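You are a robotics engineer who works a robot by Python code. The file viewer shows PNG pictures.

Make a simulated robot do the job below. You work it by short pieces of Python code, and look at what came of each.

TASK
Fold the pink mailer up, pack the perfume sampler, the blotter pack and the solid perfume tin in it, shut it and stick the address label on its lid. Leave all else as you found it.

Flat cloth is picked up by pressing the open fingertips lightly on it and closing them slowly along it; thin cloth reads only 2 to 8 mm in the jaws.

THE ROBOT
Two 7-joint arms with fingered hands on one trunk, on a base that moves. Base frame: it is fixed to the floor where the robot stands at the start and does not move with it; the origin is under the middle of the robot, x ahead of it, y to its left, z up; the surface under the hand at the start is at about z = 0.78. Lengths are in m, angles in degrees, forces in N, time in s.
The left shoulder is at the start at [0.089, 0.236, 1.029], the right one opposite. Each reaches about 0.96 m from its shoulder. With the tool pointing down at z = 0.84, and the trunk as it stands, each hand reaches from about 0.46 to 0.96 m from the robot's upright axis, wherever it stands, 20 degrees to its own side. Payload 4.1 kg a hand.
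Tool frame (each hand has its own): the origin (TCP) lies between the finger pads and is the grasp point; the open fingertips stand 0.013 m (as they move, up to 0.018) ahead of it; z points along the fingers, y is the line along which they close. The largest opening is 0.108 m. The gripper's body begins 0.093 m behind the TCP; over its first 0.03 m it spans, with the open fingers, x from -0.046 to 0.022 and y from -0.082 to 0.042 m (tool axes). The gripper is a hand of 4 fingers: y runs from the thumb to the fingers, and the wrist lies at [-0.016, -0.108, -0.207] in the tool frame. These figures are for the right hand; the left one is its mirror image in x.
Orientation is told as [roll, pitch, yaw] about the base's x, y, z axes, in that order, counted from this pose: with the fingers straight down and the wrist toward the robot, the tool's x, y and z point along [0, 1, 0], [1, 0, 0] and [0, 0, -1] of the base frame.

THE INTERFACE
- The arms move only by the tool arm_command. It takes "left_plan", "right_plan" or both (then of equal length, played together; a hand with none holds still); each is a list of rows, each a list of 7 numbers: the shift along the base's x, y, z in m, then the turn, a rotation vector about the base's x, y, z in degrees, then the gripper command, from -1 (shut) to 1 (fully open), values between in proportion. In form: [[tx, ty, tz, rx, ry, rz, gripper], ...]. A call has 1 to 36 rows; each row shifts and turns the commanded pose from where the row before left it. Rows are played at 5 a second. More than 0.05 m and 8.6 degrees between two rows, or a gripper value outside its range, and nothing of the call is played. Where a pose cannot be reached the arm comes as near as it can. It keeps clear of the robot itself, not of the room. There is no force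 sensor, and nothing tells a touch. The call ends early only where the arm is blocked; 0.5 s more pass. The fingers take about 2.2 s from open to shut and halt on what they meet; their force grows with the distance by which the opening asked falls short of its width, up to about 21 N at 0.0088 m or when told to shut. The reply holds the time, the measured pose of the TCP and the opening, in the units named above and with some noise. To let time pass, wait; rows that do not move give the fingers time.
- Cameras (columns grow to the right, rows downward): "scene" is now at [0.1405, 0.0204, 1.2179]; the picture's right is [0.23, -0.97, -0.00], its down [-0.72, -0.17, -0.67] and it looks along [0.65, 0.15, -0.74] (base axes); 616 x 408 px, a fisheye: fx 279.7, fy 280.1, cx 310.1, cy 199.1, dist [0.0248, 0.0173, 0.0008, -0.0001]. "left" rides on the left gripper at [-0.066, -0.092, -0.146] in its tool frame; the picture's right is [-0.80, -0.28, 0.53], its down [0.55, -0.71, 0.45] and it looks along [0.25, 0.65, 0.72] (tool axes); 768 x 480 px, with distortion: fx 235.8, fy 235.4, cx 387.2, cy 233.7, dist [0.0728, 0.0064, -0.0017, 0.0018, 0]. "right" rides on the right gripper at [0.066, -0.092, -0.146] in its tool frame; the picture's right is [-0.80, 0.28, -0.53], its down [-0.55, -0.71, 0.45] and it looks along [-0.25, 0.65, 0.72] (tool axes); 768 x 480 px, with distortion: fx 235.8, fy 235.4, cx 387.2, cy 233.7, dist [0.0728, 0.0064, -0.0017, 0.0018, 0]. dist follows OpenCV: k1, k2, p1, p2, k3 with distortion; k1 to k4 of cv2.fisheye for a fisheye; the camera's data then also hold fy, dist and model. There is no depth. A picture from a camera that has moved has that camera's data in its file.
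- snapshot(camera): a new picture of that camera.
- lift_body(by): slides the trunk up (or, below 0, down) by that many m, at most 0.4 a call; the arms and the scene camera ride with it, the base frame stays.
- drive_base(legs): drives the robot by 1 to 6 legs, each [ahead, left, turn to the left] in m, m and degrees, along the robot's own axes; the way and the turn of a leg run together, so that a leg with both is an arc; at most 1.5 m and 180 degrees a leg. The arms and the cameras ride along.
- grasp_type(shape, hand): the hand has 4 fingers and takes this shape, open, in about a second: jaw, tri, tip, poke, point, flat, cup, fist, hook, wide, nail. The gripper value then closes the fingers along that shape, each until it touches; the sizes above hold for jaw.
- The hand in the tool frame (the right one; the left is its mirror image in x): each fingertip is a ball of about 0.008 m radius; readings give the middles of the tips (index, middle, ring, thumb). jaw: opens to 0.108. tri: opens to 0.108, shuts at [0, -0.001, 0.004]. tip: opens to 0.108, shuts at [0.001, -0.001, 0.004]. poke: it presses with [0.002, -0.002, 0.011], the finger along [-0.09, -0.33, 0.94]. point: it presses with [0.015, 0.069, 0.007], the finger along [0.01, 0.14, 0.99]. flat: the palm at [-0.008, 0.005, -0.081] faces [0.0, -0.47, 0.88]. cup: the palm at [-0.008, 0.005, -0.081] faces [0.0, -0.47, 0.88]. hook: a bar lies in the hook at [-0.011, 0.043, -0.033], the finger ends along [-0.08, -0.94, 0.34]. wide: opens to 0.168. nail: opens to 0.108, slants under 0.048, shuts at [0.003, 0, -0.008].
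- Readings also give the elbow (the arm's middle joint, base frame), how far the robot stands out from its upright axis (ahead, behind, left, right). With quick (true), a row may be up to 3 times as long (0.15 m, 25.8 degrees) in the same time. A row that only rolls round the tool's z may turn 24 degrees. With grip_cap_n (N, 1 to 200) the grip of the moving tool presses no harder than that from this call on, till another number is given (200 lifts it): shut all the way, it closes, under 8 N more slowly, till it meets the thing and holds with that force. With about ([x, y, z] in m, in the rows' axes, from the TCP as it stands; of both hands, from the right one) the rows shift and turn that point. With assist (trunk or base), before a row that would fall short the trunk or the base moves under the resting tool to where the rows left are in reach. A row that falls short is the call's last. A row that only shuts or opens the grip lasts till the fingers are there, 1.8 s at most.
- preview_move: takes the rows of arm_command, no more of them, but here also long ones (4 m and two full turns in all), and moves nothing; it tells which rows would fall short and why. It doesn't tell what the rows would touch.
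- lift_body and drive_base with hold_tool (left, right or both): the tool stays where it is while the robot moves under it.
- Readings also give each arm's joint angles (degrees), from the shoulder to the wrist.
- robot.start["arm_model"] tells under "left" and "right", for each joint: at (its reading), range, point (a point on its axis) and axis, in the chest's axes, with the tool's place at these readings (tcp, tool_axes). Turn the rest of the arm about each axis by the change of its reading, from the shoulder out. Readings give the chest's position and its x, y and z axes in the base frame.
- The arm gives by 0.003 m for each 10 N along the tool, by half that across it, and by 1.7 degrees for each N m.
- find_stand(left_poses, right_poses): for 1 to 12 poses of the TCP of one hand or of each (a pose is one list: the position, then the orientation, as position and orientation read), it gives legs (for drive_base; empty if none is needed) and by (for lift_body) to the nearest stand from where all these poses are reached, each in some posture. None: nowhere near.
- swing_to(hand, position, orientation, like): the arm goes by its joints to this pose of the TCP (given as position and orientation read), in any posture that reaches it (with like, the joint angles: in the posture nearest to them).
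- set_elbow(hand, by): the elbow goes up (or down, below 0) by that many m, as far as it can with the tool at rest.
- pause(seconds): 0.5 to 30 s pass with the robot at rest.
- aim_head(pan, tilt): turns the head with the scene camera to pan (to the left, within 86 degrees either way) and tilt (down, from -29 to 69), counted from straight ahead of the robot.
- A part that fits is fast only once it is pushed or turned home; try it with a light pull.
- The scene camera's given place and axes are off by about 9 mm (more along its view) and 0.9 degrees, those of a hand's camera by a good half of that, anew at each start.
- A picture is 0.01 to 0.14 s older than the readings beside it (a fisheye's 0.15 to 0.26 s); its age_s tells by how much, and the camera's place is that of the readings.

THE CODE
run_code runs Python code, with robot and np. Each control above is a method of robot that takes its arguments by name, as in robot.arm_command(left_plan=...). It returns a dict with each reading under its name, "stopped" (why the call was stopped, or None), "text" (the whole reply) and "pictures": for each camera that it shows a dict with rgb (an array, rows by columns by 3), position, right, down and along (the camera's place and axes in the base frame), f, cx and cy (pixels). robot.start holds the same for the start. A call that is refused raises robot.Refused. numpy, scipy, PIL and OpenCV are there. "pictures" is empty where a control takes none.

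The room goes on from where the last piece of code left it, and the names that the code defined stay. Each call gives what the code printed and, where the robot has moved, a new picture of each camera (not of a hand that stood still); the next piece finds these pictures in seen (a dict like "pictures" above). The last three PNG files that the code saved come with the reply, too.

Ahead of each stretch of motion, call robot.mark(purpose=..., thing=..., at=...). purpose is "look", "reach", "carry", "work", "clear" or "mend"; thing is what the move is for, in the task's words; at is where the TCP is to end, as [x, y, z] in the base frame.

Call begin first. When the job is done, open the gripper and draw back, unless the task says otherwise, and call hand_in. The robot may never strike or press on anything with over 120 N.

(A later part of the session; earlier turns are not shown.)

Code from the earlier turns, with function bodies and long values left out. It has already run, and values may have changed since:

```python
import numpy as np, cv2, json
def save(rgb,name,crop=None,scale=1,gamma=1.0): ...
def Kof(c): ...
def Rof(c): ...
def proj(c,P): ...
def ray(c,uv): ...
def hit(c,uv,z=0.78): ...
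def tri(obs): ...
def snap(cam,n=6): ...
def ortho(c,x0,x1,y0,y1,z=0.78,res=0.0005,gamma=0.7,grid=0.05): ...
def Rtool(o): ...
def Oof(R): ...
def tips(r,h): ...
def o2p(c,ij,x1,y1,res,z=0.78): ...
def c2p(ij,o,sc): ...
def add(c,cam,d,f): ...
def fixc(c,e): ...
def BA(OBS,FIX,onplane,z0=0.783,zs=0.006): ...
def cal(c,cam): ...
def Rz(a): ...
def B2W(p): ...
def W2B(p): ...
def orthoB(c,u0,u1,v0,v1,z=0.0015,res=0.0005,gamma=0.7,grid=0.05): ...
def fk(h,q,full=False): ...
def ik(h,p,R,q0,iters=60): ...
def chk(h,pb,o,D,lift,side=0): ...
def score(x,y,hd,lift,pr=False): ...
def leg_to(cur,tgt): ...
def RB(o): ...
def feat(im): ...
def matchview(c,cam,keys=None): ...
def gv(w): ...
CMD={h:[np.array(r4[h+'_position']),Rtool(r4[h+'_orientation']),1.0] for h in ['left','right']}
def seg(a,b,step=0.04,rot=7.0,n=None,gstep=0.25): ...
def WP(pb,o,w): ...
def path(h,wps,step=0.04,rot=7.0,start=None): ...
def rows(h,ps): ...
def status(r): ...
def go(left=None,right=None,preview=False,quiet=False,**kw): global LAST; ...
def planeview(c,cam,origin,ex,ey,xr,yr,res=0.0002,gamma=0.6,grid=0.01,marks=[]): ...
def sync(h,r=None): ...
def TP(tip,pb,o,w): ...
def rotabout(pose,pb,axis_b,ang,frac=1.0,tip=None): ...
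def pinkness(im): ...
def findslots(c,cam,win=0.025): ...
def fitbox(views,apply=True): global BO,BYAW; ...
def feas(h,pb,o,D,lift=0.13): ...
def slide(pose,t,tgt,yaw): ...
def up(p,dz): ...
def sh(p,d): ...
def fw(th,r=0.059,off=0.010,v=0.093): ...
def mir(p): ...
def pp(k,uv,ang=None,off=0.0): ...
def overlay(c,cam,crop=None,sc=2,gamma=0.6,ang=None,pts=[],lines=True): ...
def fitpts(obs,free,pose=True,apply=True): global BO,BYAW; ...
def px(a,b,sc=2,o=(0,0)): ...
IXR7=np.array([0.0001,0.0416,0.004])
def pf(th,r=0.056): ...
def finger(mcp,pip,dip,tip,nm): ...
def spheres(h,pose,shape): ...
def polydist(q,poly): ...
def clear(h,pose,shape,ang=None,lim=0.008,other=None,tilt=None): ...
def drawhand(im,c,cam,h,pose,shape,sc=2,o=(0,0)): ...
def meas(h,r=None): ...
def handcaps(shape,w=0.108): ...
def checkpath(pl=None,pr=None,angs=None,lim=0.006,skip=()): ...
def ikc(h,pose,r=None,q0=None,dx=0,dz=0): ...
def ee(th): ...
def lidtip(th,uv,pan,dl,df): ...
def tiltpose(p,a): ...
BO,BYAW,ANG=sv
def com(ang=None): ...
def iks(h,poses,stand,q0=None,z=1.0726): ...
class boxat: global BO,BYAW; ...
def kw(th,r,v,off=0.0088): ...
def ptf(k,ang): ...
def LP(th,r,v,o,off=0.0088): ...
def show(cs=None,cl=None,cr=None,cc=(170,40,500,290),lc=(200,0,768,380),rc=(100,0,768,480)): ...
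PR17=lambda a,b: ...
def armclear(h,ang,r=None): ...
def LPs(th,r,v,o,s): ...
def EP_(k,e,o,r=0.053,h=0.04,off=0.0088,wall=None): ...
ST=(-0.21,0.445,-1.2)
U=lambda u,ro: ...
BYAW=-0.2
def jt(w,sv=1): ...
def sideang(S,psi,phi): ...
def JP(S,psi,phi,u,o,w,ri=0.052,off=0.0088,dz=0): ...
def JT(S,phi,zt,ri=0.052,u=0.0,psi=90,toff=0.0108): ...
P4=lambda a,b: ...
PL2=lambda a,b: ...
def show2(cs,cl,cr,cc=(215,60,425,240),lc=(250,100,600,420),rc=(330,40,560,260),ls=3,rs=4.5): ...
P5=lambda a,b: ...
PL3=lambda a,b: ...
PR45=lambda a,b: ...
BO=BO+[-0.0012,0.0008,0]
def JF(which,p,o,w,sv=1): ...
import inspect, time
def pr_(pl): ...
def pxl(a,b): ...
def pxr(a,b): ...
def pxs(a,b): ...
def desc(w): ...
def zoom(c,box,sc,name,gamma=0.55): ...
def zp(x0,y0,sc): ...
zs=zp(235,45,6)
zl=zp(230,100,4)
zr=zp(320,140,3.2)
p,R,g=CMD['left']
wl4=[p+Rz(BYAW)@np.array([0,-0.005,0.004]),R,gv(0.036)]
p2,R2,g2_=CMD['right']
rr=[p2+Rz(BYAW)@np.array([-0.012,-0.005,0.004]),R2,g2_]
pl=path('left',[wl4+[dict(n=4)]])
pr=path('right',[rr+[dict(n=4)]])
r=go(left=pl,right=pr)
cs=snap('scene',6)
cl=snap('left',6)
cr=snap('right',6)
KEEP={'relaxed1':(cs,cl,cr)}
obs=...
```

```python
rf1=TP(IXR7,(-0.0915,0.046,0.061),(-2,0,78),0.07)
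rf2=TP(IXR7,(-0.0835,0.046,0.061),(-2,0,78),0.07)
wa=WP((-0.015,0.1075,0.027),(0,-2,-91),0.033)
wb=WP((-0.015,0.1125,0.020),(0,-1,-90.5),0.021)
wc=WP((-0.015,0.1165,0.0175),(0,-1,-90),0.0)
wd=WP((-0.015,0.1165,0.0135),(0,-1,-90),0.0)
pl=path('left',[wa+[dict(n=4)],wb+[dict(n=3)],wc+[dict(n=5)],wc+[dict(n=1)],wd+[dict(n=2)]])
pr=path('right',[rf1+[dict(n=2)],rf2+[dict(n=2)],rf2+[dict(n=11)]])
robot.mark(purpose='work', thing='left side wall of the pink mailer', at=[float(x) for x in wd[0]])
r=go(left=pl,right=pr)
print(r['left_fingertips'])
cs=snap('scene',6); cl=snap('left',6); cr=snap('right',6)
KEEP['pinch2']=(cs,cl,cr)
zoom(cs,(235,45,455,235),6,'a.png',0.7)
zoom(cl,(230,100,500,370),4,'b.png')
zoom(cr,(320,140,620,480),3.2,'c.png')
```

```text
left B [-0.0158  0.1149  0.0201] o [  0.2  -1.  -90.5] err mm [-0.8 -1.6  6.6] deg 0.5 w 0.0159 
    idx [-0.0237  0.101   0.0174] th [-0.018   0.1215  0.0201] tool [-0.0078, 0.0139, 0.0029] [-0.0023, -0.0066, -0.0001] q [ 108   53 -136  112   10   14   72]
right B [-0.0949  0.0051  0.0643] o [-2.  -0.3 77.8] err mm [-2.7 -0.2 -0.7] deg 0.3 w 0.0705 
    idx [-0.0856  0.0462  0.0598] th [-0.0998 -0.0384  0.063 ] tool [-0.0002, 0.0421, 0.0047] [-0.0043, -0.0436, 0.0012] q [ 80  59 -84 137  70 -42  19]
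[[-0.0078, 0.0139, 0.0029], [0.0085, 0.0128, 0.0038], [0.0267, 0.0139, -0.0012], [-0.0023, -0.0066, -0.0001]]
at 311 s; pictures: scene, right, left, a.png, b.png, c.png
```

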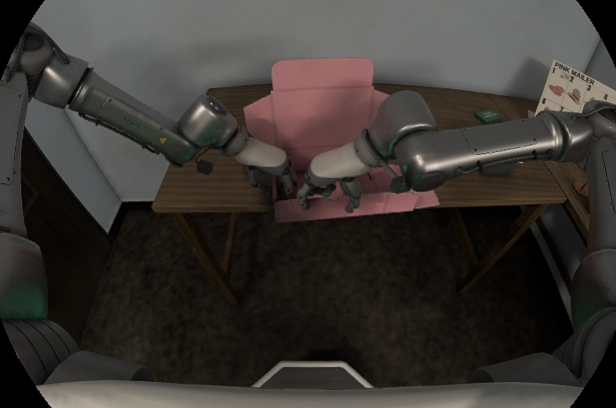

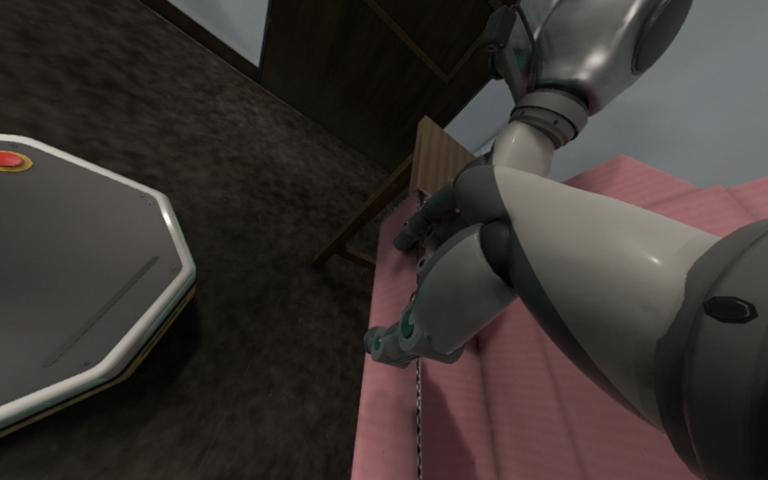

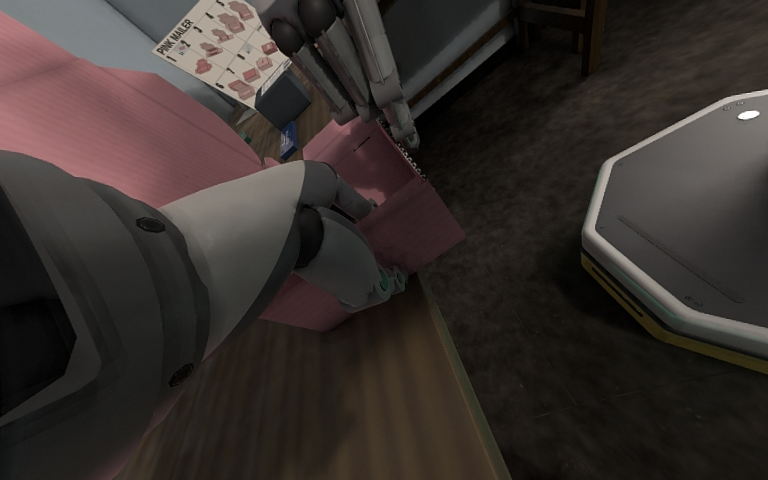

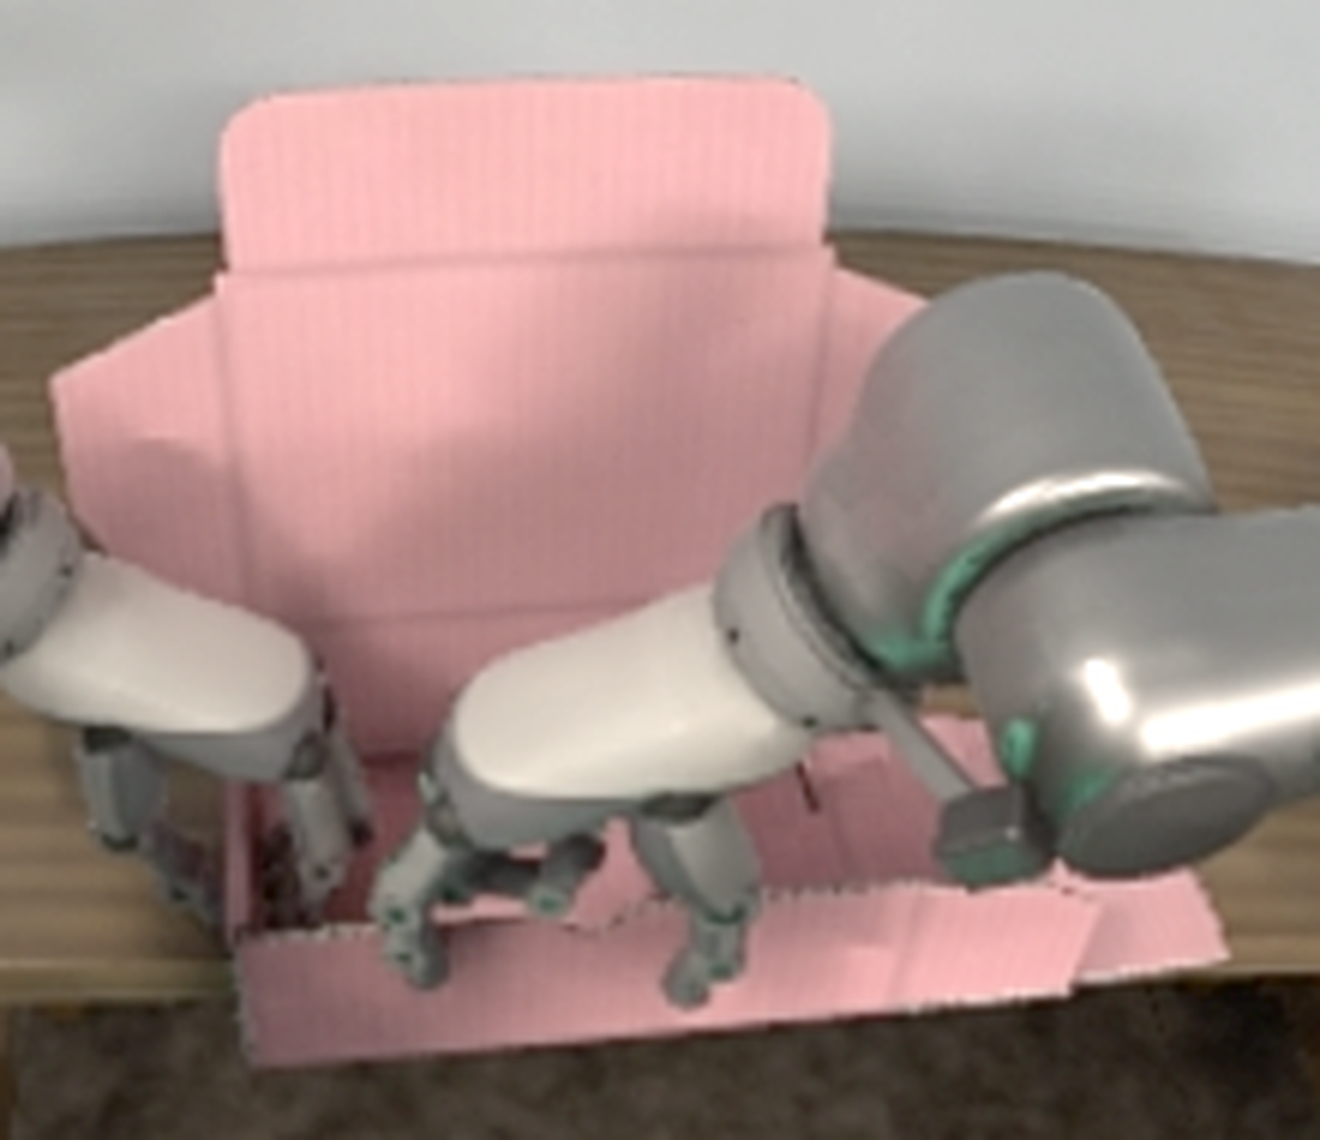

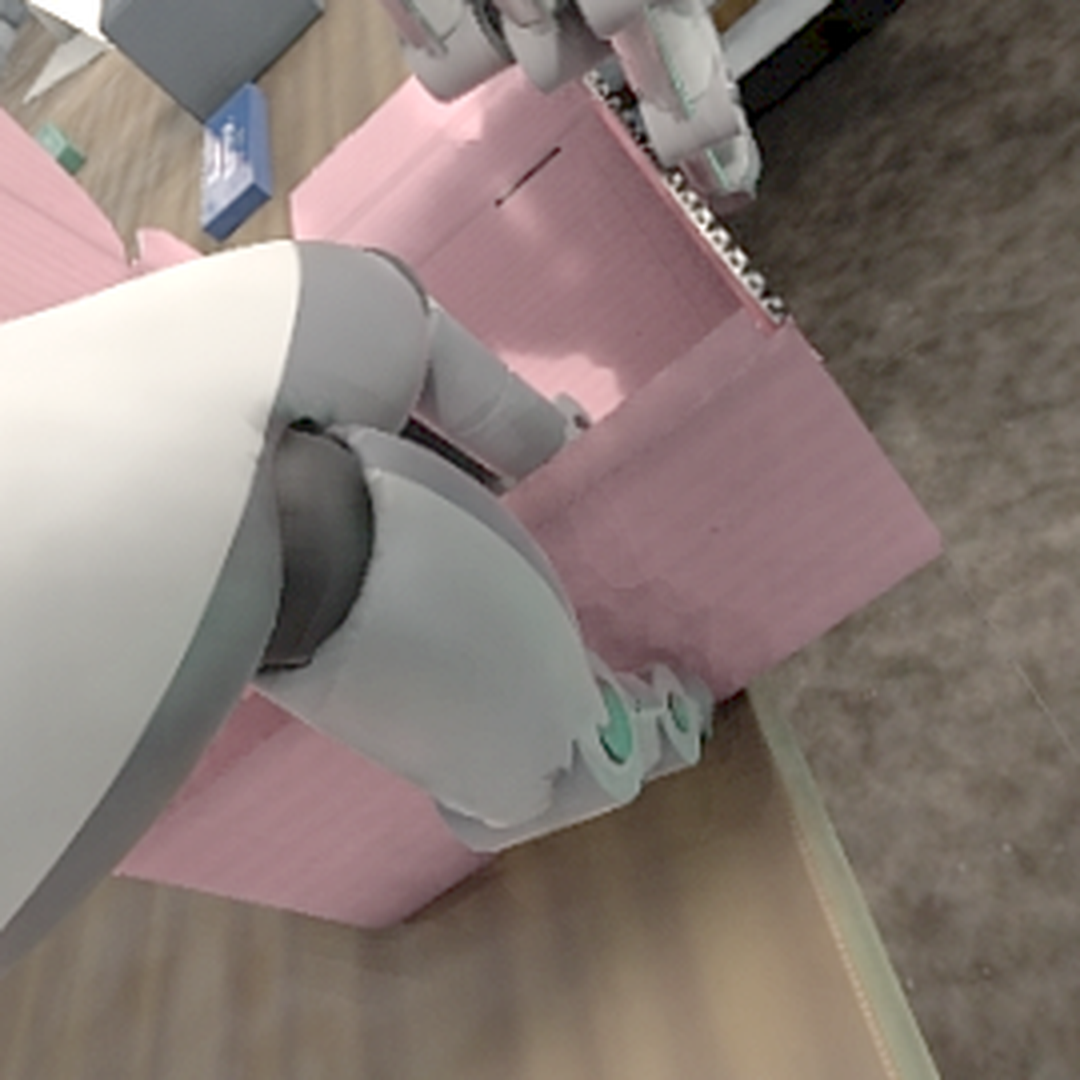

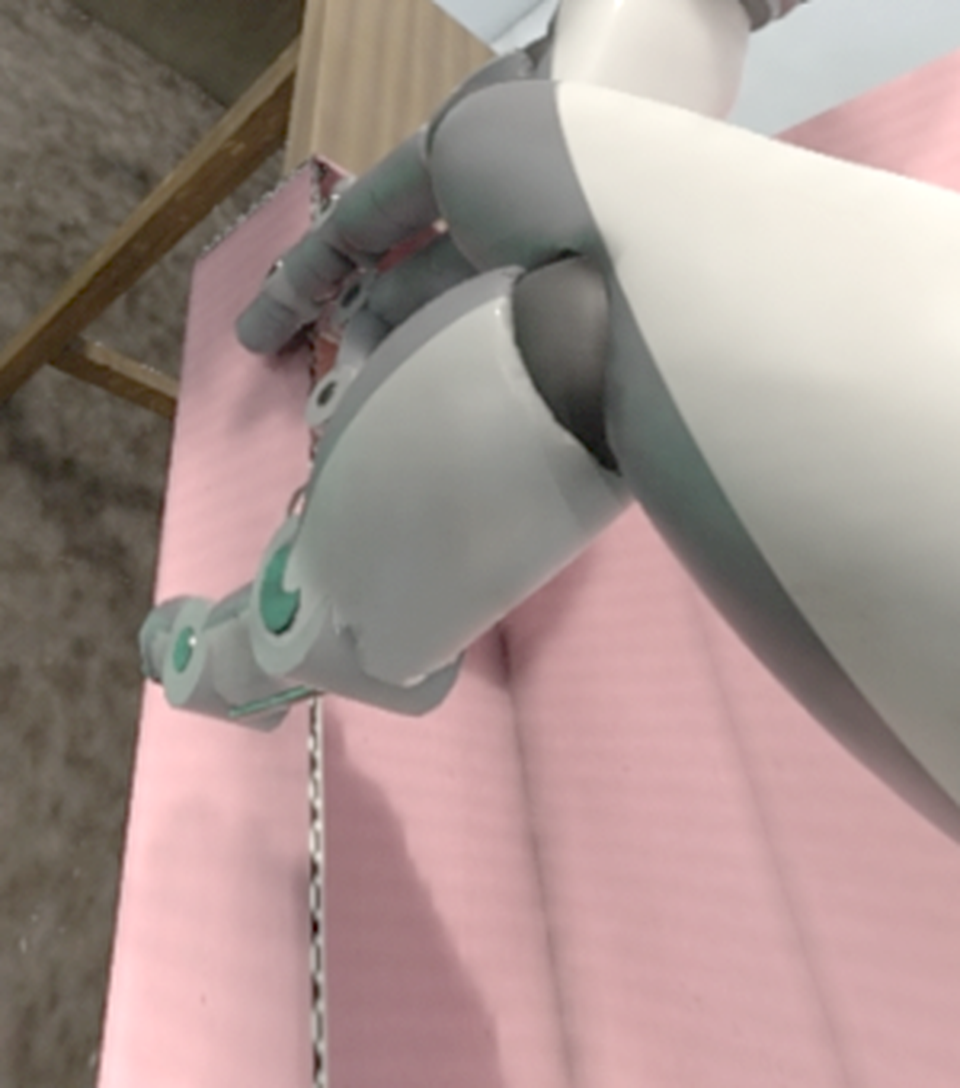

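```python
ANG.update(oL=90,sL=84,iL=90,F=90)
obs=[(cs,'scene','base',(-0.0765,0.1195),zs(252,1066)),
     (cs,'scene','iR',(-0.071,-0.2675),zs(1229,958)),
     (cs,'scene','F',(-0.1475,0.118),zs(234,940)),
     (cs,'scene','lid',(0.2965,0.11),zs(216,277)),
     (cs,'scene','lid',(0.2965,-0.11),zs(832,246)),
     (cs,'scene','fL',(0.267,0.1715),zs(50,383)),
     (cl,'left','oL',(-0.078,0.1195),zl(942,545)),
     (cl,'left','oL',(0.078,0.1195),zl(378,925)),
     (cl,'left','oL',(-0.078,0.1915),zl(790,322)),
     (cl,'left','iR',(0.071,-0.2675),zl(291,194)),
     (cl,'left','base',(-0.054,-0.114),zl(559,149)),
     (cl,'left','base',(-0.026,-0.114),zl(497,205)),
     (cr,'right','F',(-0.1475,0.118),zr(315,158)),
     (cr,'right','F',(-0.0765,0.118),zr(195,262)),
     ]
fitpts(obs,['oL','K','F'],pose=True)
print(BO,BYAW,{k:round(float(v),1) for k,v in ANG.items()})
status(r)
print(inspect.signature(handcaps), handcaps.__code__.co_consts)
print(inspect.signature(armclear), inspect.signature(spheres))
am=robot.start['arm_model']['right']
print([j['range'] for j in am['joints']] if 'joints' in am else am)
for o in [(70,0,0),(60,0,0),(70,0,15),(50,0,10)]:
    print(o, iks('right',[WP((0.01,-0.21,0.06),o,0.1),WP((0,-0.10,0.045),o,0.1),WP((0,-0.07,0.04),o,0.1)],ST))
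```

```text
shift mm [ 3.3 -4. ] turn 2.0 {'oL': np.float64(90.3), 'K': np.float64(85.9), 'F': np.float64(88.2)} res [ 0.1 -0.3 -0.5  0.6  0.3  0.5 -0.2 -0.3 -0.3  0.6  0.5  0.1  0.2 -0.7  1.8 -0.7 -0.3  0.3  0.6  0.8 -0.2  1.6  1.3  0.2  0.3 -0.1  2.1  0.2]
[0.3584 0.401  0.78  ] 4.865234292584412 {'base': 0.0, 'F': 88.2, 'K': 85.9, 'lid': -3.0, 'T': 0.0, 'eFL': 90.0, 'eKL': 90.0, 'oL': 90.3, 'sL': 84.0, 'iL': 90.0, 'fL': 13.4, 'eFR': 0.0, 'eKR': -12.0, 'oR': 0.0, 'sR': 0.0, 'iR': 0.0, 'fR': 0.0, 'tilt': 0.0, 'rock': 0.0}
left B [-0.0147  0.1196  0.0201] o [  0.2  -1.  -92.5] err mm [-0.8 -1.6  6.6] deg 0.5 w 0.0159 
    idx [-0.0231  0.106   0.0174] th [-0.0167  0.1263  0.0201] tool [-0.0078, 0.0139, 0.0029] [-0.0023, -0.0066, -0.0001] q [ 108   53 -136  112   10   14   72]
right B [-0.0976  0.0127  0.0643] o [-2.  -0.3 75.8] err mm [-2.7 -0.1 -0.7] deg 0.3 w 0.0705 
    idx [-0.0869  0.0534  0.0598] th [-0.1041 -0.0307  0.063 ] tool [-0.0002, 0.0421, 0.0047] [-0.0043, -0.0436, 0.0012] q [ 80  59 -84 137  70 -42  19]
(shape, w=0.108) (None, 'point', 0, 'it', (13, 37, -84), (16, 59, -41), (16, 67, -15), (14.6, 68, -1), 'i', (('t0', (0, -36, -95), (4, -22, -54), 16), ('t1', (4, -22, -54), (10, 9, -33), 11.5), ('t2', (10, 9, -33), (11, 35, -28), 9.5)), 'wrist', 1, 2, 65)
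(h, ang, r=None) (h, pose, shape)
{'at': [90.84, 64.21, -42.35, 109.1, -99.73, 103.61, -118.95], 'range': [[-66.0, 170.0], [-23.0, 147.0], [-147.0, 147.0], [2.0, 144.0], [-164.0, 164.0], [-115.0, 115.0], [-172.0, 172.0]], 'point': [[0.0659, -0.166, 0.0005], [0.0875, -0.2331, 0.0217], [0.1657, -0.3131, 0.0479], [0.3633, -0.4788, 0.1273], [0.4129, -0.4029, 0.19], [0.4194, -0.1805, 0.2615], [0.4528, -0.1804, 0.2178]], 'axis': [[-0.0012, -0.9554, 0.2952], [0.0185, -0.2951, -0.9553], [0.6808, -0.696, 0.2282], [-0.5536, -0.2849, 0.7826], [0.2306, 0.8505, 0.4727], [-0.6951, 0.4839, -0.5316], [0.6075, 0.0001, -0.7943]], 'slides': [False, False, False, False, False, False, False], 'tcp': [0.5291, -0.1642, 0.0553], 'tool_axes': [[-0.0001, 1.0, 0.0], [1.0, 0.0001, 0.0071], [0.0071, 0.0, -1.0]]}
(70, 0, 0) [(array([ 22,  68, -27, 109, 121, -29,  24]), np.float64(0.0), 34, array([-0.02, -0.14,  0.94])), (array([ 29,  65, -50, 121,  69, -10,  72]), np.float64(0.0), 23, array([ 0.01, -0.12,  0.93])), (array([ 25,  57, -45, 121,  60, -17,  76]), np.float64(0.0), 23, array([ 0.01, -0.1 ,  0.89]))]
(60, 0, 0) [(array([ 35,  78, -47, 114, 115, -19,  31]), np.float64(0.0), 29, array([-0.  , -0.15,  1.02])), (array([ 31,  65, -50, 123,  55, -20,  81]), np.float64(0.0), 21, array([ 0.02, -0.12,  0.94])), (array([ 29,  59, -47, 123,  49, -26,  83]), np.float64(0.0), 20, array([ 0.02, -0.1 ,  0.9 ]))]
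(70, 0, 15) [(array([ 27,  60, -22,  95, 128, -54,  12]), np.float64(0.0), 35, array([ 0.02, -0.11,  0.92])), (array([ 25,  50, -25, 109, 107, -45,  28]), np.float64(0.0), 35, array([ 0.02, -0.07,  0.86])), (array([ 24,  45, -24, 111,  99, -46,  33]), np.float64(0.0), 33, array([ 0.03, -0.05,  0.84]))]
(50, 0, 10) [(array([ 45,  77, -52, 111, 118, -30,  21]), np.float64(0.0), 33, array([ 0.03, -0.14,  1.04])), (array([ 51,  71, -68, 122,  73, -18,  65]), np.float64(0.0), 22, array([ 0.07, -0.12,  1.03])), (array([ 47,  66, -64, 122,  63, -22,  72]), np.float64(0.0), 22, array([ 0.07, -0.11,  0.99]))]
at 311 s; pictures: none, as the robot has not moved
```

```python
p1=WP((-0.110,0.003,0.085),(0,0,75),0.07)
p2=WP((-0.105,-0.07,0.12),(12,0,62),0.08)
p3=WP((-0.055,-0.175,0.12),(38,0,36),0.10)
p4=WP((0.012,-0.228,0.070),(66,0,12),0.108)
pr=path('right',[p1,p2,p3,p4],step=0.035,rot=7.5)
print(len(pr))
q0=np.array(r['right_joint angles'])
res=iks('right',pr,ST,q0)
for w,x in zip(pr,res): print(desc(w)[0],x[0],x[1],x[2],clear('right',w,'nail',lim=0.015))
go(right=pr,preview=True)
```

```text
14
[-0.11   0.003  0.085] [ 78  61 -78 139  76 -46  17] 0.0 5 {'F:i3': 14}
[-0.1083 -0.0213  0.0967] [ 75  65 -72 138  83 -48  16] 0.0 6 {}
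[-0.1067 -0.0457  0.1083] [ 72  68 -67 137  90 -49  14] 0.0 7 {}
[-0.105 -0.07   0.12 ] [ 69  71 -62 135  97 -51  13] 0.0 8 {}
[-0.095 -0.091  0.12 ] [ 64  73 -57 132 102 -51  12] 0.0 12 {}
[-0.085 -0.112  0.12 ] [ 59  74 -51 128 107 -52  11] 0.0 15 {}
[-0.075 -0.133  0.12 ] [ 53  74 -44 124 110 -55  11] 0.0 19 {}
[-0.065 -0.154  0.12 ] [ 46  73 -37 120 112 -58  12] 0.0 23 {}
[-0.055 -0.175  0.12 ] [ 40  70 -29 116 113 -62  15] 0.0 27 {}
[-0.0416 -0.1856  0.11  ] [ 34  66 -22 113 112 -64  17] 0.0 31 {}
[-0.0282 -0.1962  0.1   ] [ 29  61 -15 109 110 -65  18] 0.0 34 {}
[-0.0148 -0.2068  0.09  ] [ 26  56 -10 106 109 -67  20] 0.0 37 {}
[-0.0014 -0.2174  0.08  ] [ 23  51  -6 103 107 -67  22] 0.0 41 {}
[ 0.012 -0.228  0.07 ] [ 21  47  -2 100 106 -68  24] 0.0 44 {}
14 rows; every row is in reach
right fingertips at the last pose, as now bent (base frame): [[0.428, 0.191, 0.849], [0.399, 0.126, 0.862], [0.4, 0.111, 0.85], [0.347, 0.163, 0.846]]
at 311 s; pictures: scene
```

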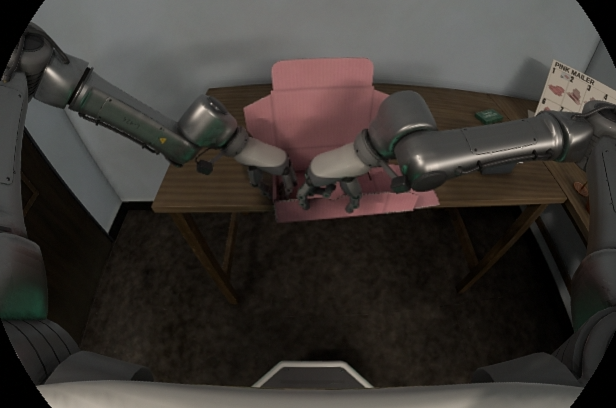

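```python
robot.mark(purpose='reach', thing='front and back walls of the pink mailer', at=[float(x) for x in p4[0]])
r=go(right=pr)
r=robot.grasp_type(shape='wide',hand='right')
print(r['right_fingertips'],r['right_grip_width'],r['left_grip_width'])
status(r)
cs=snap('scene',4); cl=snap('left',4); cr=snap('right',6)
KEEP['wide0']=(cs,cl,cr)
show(cs,cl,cr)
```

```text
left B [-0.0153  0.1191  0.0207] o [  0.2  -0.9 -92.5] err mm [-1.4 -2.2  7.2] deg 0.5 w 0.0158 
    idx [-0.0235  0.1065  0.0176] th [-0.0175  0.1259  0.0207] tool [-0.0077, 0.0129, 0.0033] [-0.0025, -0.0067, -0.0001] q [ 108   53 -136  112   10   15   72]
right B [ 0.0103 -0.2265  0.07  ] o [66.   0.1 12. ] err mm [-1.7  1.5 -0. ] deg 0.1 w 0.1064 
    idx [ 0.0672 -0.2105  0.0678] th [-0.0496 -0.2403  0.0629] tool [-0.0004, 0.059, 0.0043] [-0.007, -0.0614, 0.002] q [ 45  76 -52  96 153 -40  -5]
[[0.0079, 0.0902, -0.0178], [-0.0099, 0.0835, -0.0144], [-0.0293, 0.0841, -0.0169], [-0.0096, -0.0896, -0.0159]] 0.1623 0.016
left B [-0.0152  0.1192  0.0206] o [  0.2  -0.9 -92.5] err mm [-1.3 -2.1  7.1] deg 0.5 w 0.016 
    idx [-0.0234  0.1066  0.0175] th [-0.0174  0.126   0.0206] tool [-0.0077, 0.0129, 0.0033] [-0.0025, -0.0067, -0.0001] q [ 108   53 -136  112   10   14   72]
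right B [ 0.0104 -0.2265  0.07  ] o [66.   0.1 12. ] err mm [-1.6  1.5 -0. ] deg 0.1 w 0.1623 
    idx [ 0.1014 -0.2205  0.0843] th [-0.0734 -0.2632  0.0679] tool [0.0079, 0.0902, -0.0178] [-0.0096, -0.0896, -0.0159] q [ 45  76 -51  96 153 -40  -5]
at 316 s; pictures: scene, right, a.png, b.png, c.png
```

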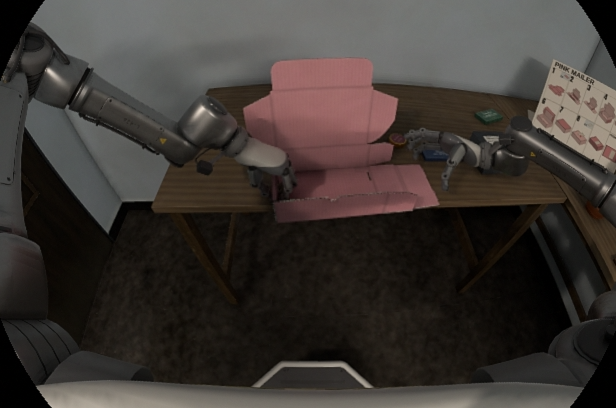

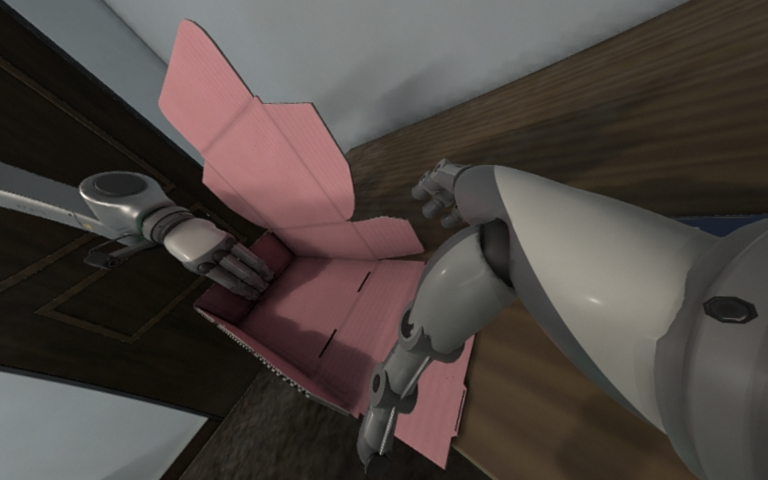

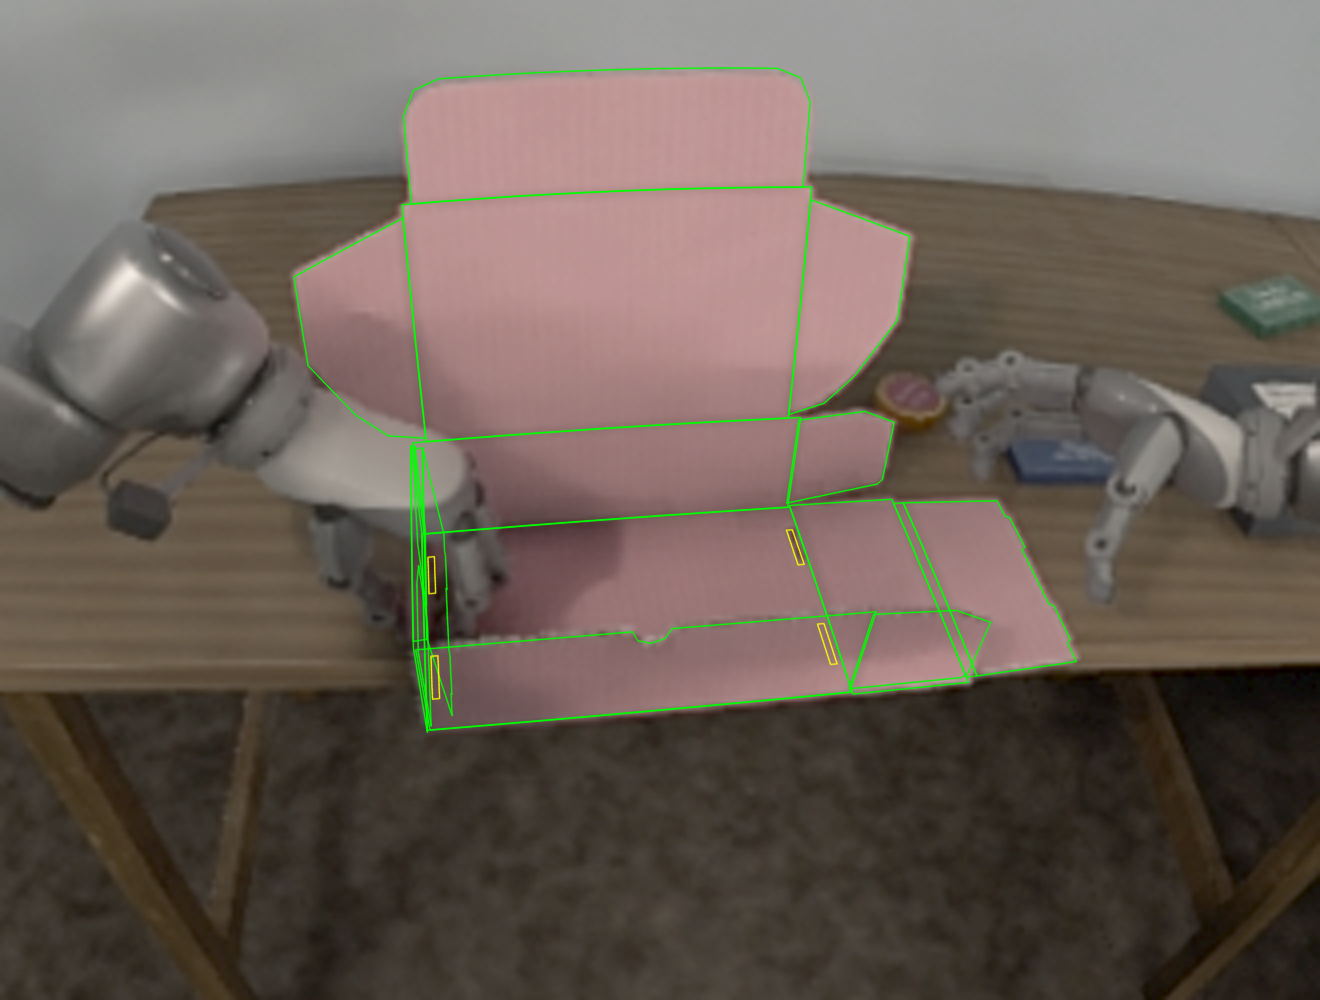

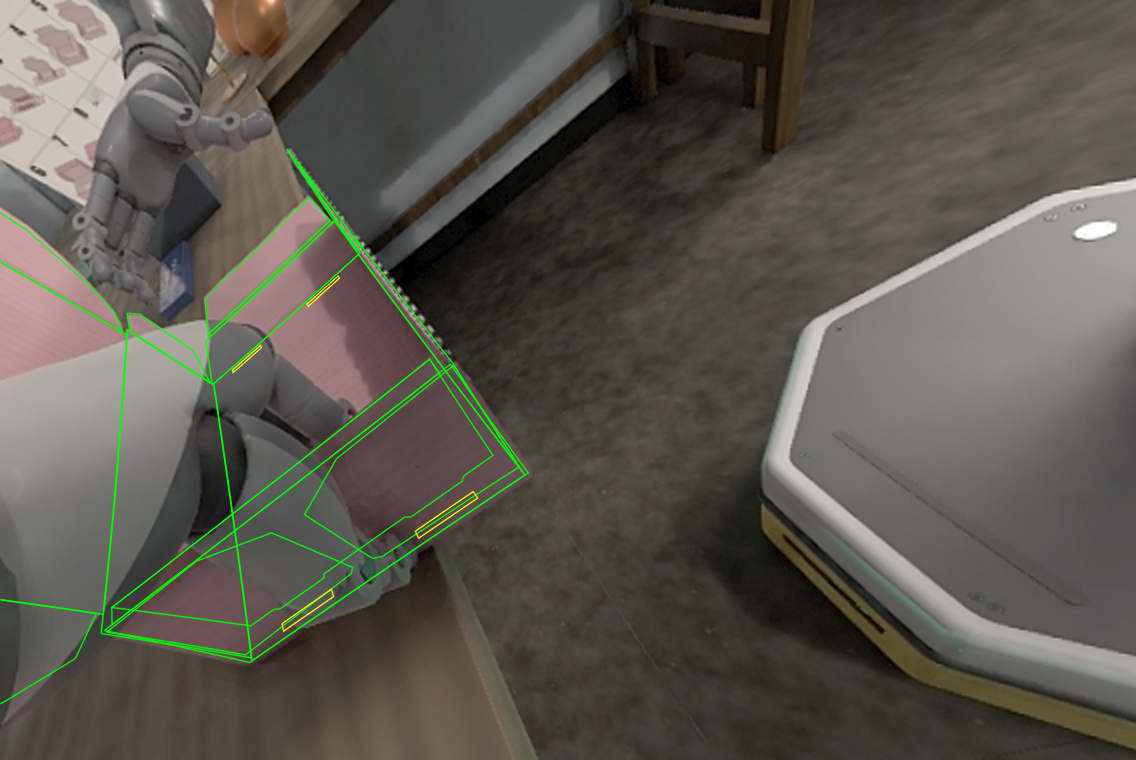

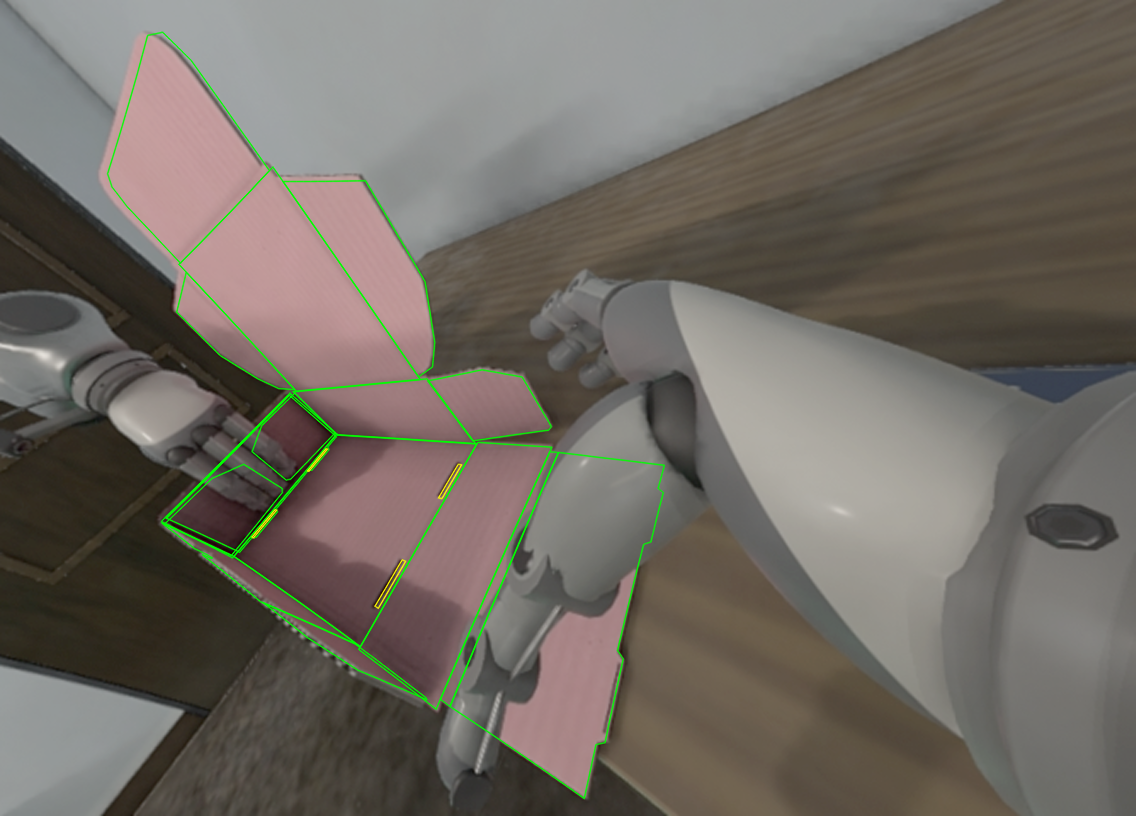

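```python
cr=snap('right',12)
zoom(cr,(185,220,315,340),9,'a.png',0.45)
r=robot.pause(seconds=0.5); print(r['right_fingertips'],r['right_grip_width'])
zoom(cs,(395,110,535,200),8,'b.png',0.7)
```

```text
[[0.0091, 0.0909, -0.0207], [-0.0104, 0.0915, -0.0182], [-0.0283, 0.092, -0.0238], [-0.0096, -0.0896, -0.0159]] 0.1642
at 316 s; pictures: scene, a.png, b.png
```

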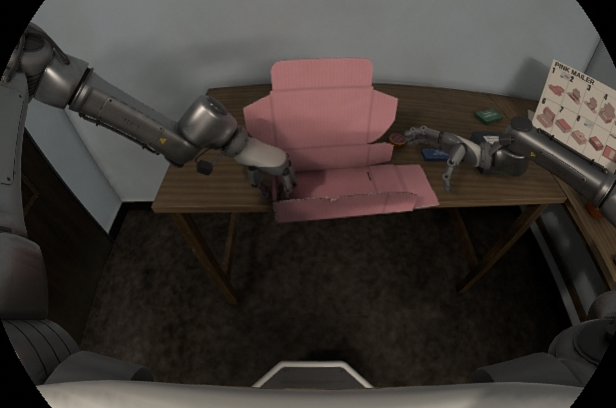

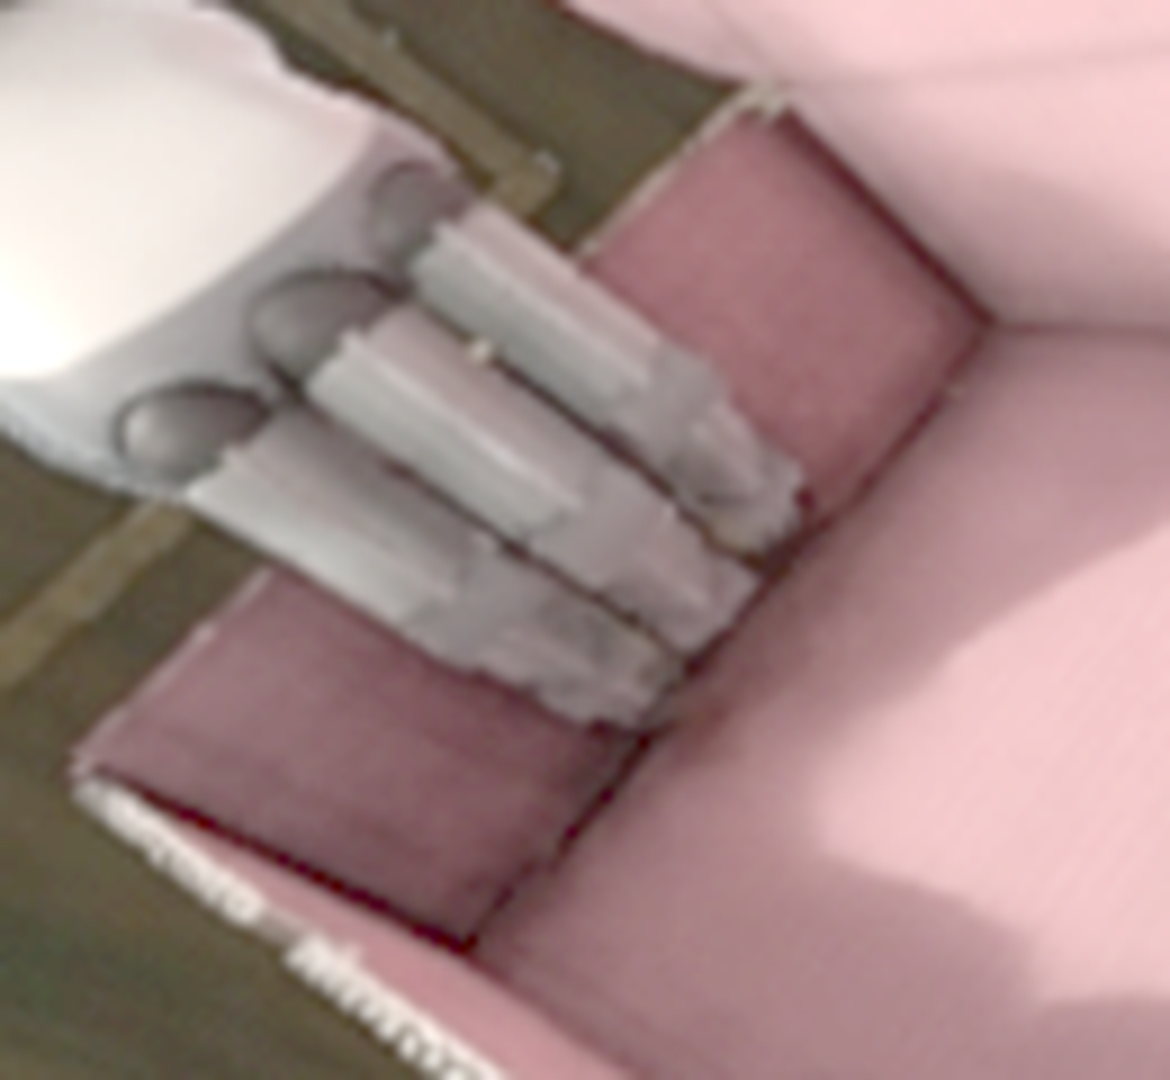

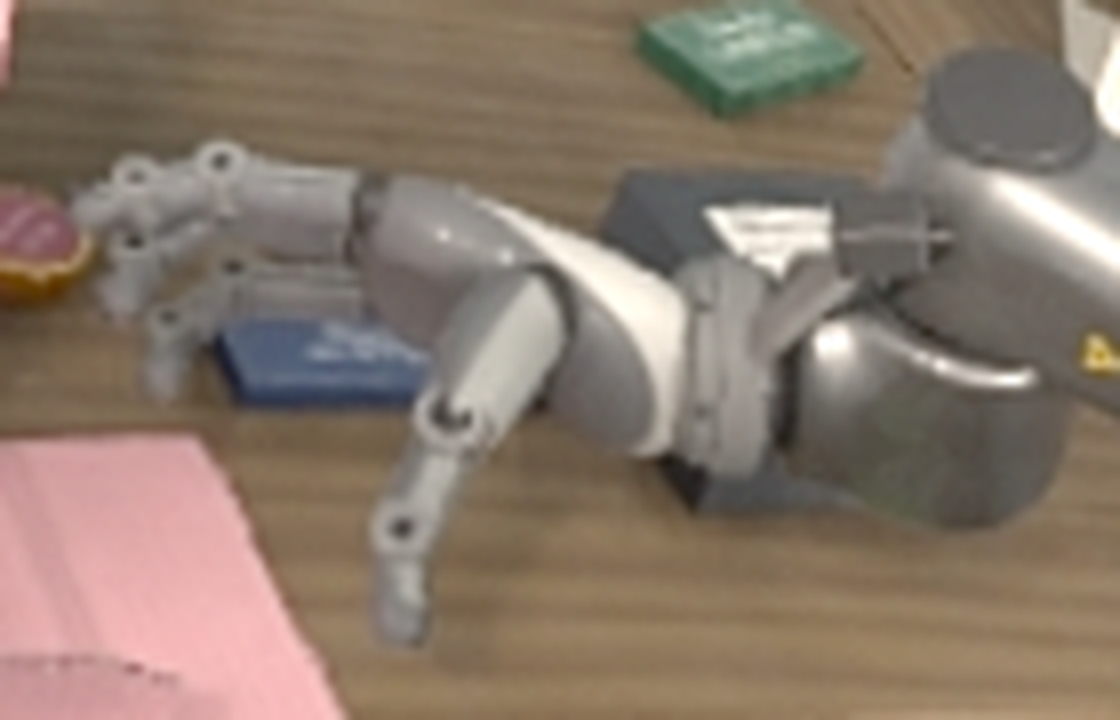

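```python
def WG(pb,o,g):
    w=WP(pb,o,0.05); w[2]=g; return w
TW=np.array([[0.0091,0.0909,-0.0207],[-0.0104,0.0915,-0.0182],[-0.0283,0.092,-0.0238],[-0.0096,-0.0896,-0.0159]])
ws=[WG((0.020,-0.205,0.045),(72,0,12),1),WG((0.018,-0.180,0.040),(73,0,12),1),WG((-0.005,-0.168,0.040),(73,0,10),1),
    WG((-0.005,-0.145,0.040),(73,0,8),1),WG((-0.002,-0.108,0.039),(73,0,5),1),WG((-0.001,-0.093,0.038),(73,0,4),1)]
for w in ws: print(np.round([W2B(w[0]+w[1]@t) for t in TW],3).tolist())
pr=path('right',ws,step=0.014,rot=5)
print(len(pr)); 
res=iks('right',pr,ST,np.array(r['right_joint angles']))
for x in res[::2]: print(x)
go(right=pr,preview=True)
```

```text
[[0.112, -0.203, 0.06], [0.114, -0.206, 0.041], [0.117, -0.217, 0.025], [-0.064, -0.241, 0.041]]
[[0.11, -0.178, 0.055], [0.112, -0.181, 0.035], [0.114, -0.191, 0.02], [-0.066, -0.216, 0.035]]
[[0.087, -0.169, 0.055], [0.089, -0.172, 0.035], [0.091, -0.183, 0.02], [-0.09, -0.201, 0.035]]
[[0.087, -0.149, 0.055], [0.088, -0.153, 0.035], [0.09, -0.163, 0.02], [-0.091, -0.175, 0.035]]
[[0.09, -0.117, 0.054], [0.091, -0.12, 0.034], [0.092, -0.131, 0.019], [-0.09, -0.134, 0.034]]
[[0.091, -0.104, 0.053], [0.092, -0.107, 0.033], [0.093, -0.118, 0.018], [-0.089, -0.117, 0.033]]
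14
(array([ 25,  59, -19,  98, 122, -53,  16]), np.float64(0.0), 41, array([ 0.01, -0.11,  0.91]))
(array([ 21,  42,  -3,  96, 107, -66,  22]), np.float64(0.0), 47, array([ 0.01, -0.04,  0.82]))
(array([ 20,  37,  -1,  99, 102, -67,  24]), np.float64(0.0), 45, array([ 0.01, -0.02,  0.8 ]))
(array([ 15,  37,  -1, 106,  99, -64,  29]), np.float64(0.0), 37, array([-0.02, -0.02,  0.79]))
(array([ 14,  36,  -3, 110,  95, -60,  33]), np.float64(0.0), 33, array([-0.02, -0.02,  0.78]))
(array([ 14,  35,  -7, 113,  89, -56,  37]), np.float64(0.0), 30, array([-0.03, -0.01,  0.78]))
(array([ 13,  35, -10, 116,  84, -52,  41]), np.float64(0.0), 28, array([-0.03, -0.01,  0.77]))
14 rows; every row is in reach
right fingertips at the last pose, as now bent (base frame): [[0.456, 0.307, 0.833], [0.457, 0.303, 0.814], [0.46, 0.293, 0.799], [0.279, 0.277, 0.814]]
at 316 s; pictures: scene
```

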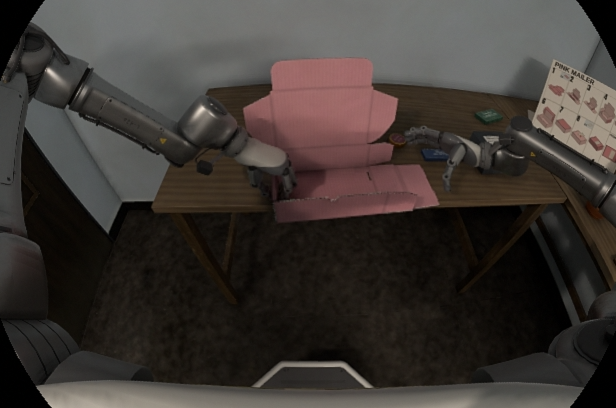

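```python
ws=[WG((0.020,-0.205,0.048),(72,0,12),1),WG((0.018,-0.180,0.043),(73,0,12),1),WG((-0.006,-0.168,0.043),(73,0,10),1),
    WG((-0.005,-0.145,0.043),(73,0,8),1),WG((-0.002,-0.108,0.042),(73,0,5),1),WG((-0.001,-0.093,0.041),(73,0,4),1)]
pr=path('right',ws[:4],step=0.014,rot=5)
robot.mark(purpose='work', thing='right ears of the pink mailer', at=[float(x) for x in ws[-1][0]])
r=go(right=pr)
cs=snap('scene',3); cl=snap('left',2); cr=snap('right',3)
show(cs,cl,cr)
```

```text
left B [-0.0158  0.1204  0.0187] o [  0.2  -0.8 -92.6] err mm [-1.9 -0.8  5.2] deg 0.6 w 0.0143 
    idx [-0.0256  0.1111  0.0156] th [-0.0162  0.1305  0.0176] tool [-0.0094, 0.0097, 0.0032] [-0.0009, -0.0101, 0.001] q [ 108   53 -137  112   10   15   72]
right B [-0.007  -0.1443  0.0446] o [73.2  0.   8.7] err mm [-2.   0.7  1.6] deg 0.8 w 0.1668 
    idx [ 0.0869 -0.1462  0.0575] th [-0.0938 -0.1767  0.0395] tool [0.0077, 0.0925, -0.0192] [-0.0103, -0.0907, -0.0166] q [ 34  69 -44 108 141 -27   7]
at 318 s; pictures: scene, right, a.png, b.png, c.png
```

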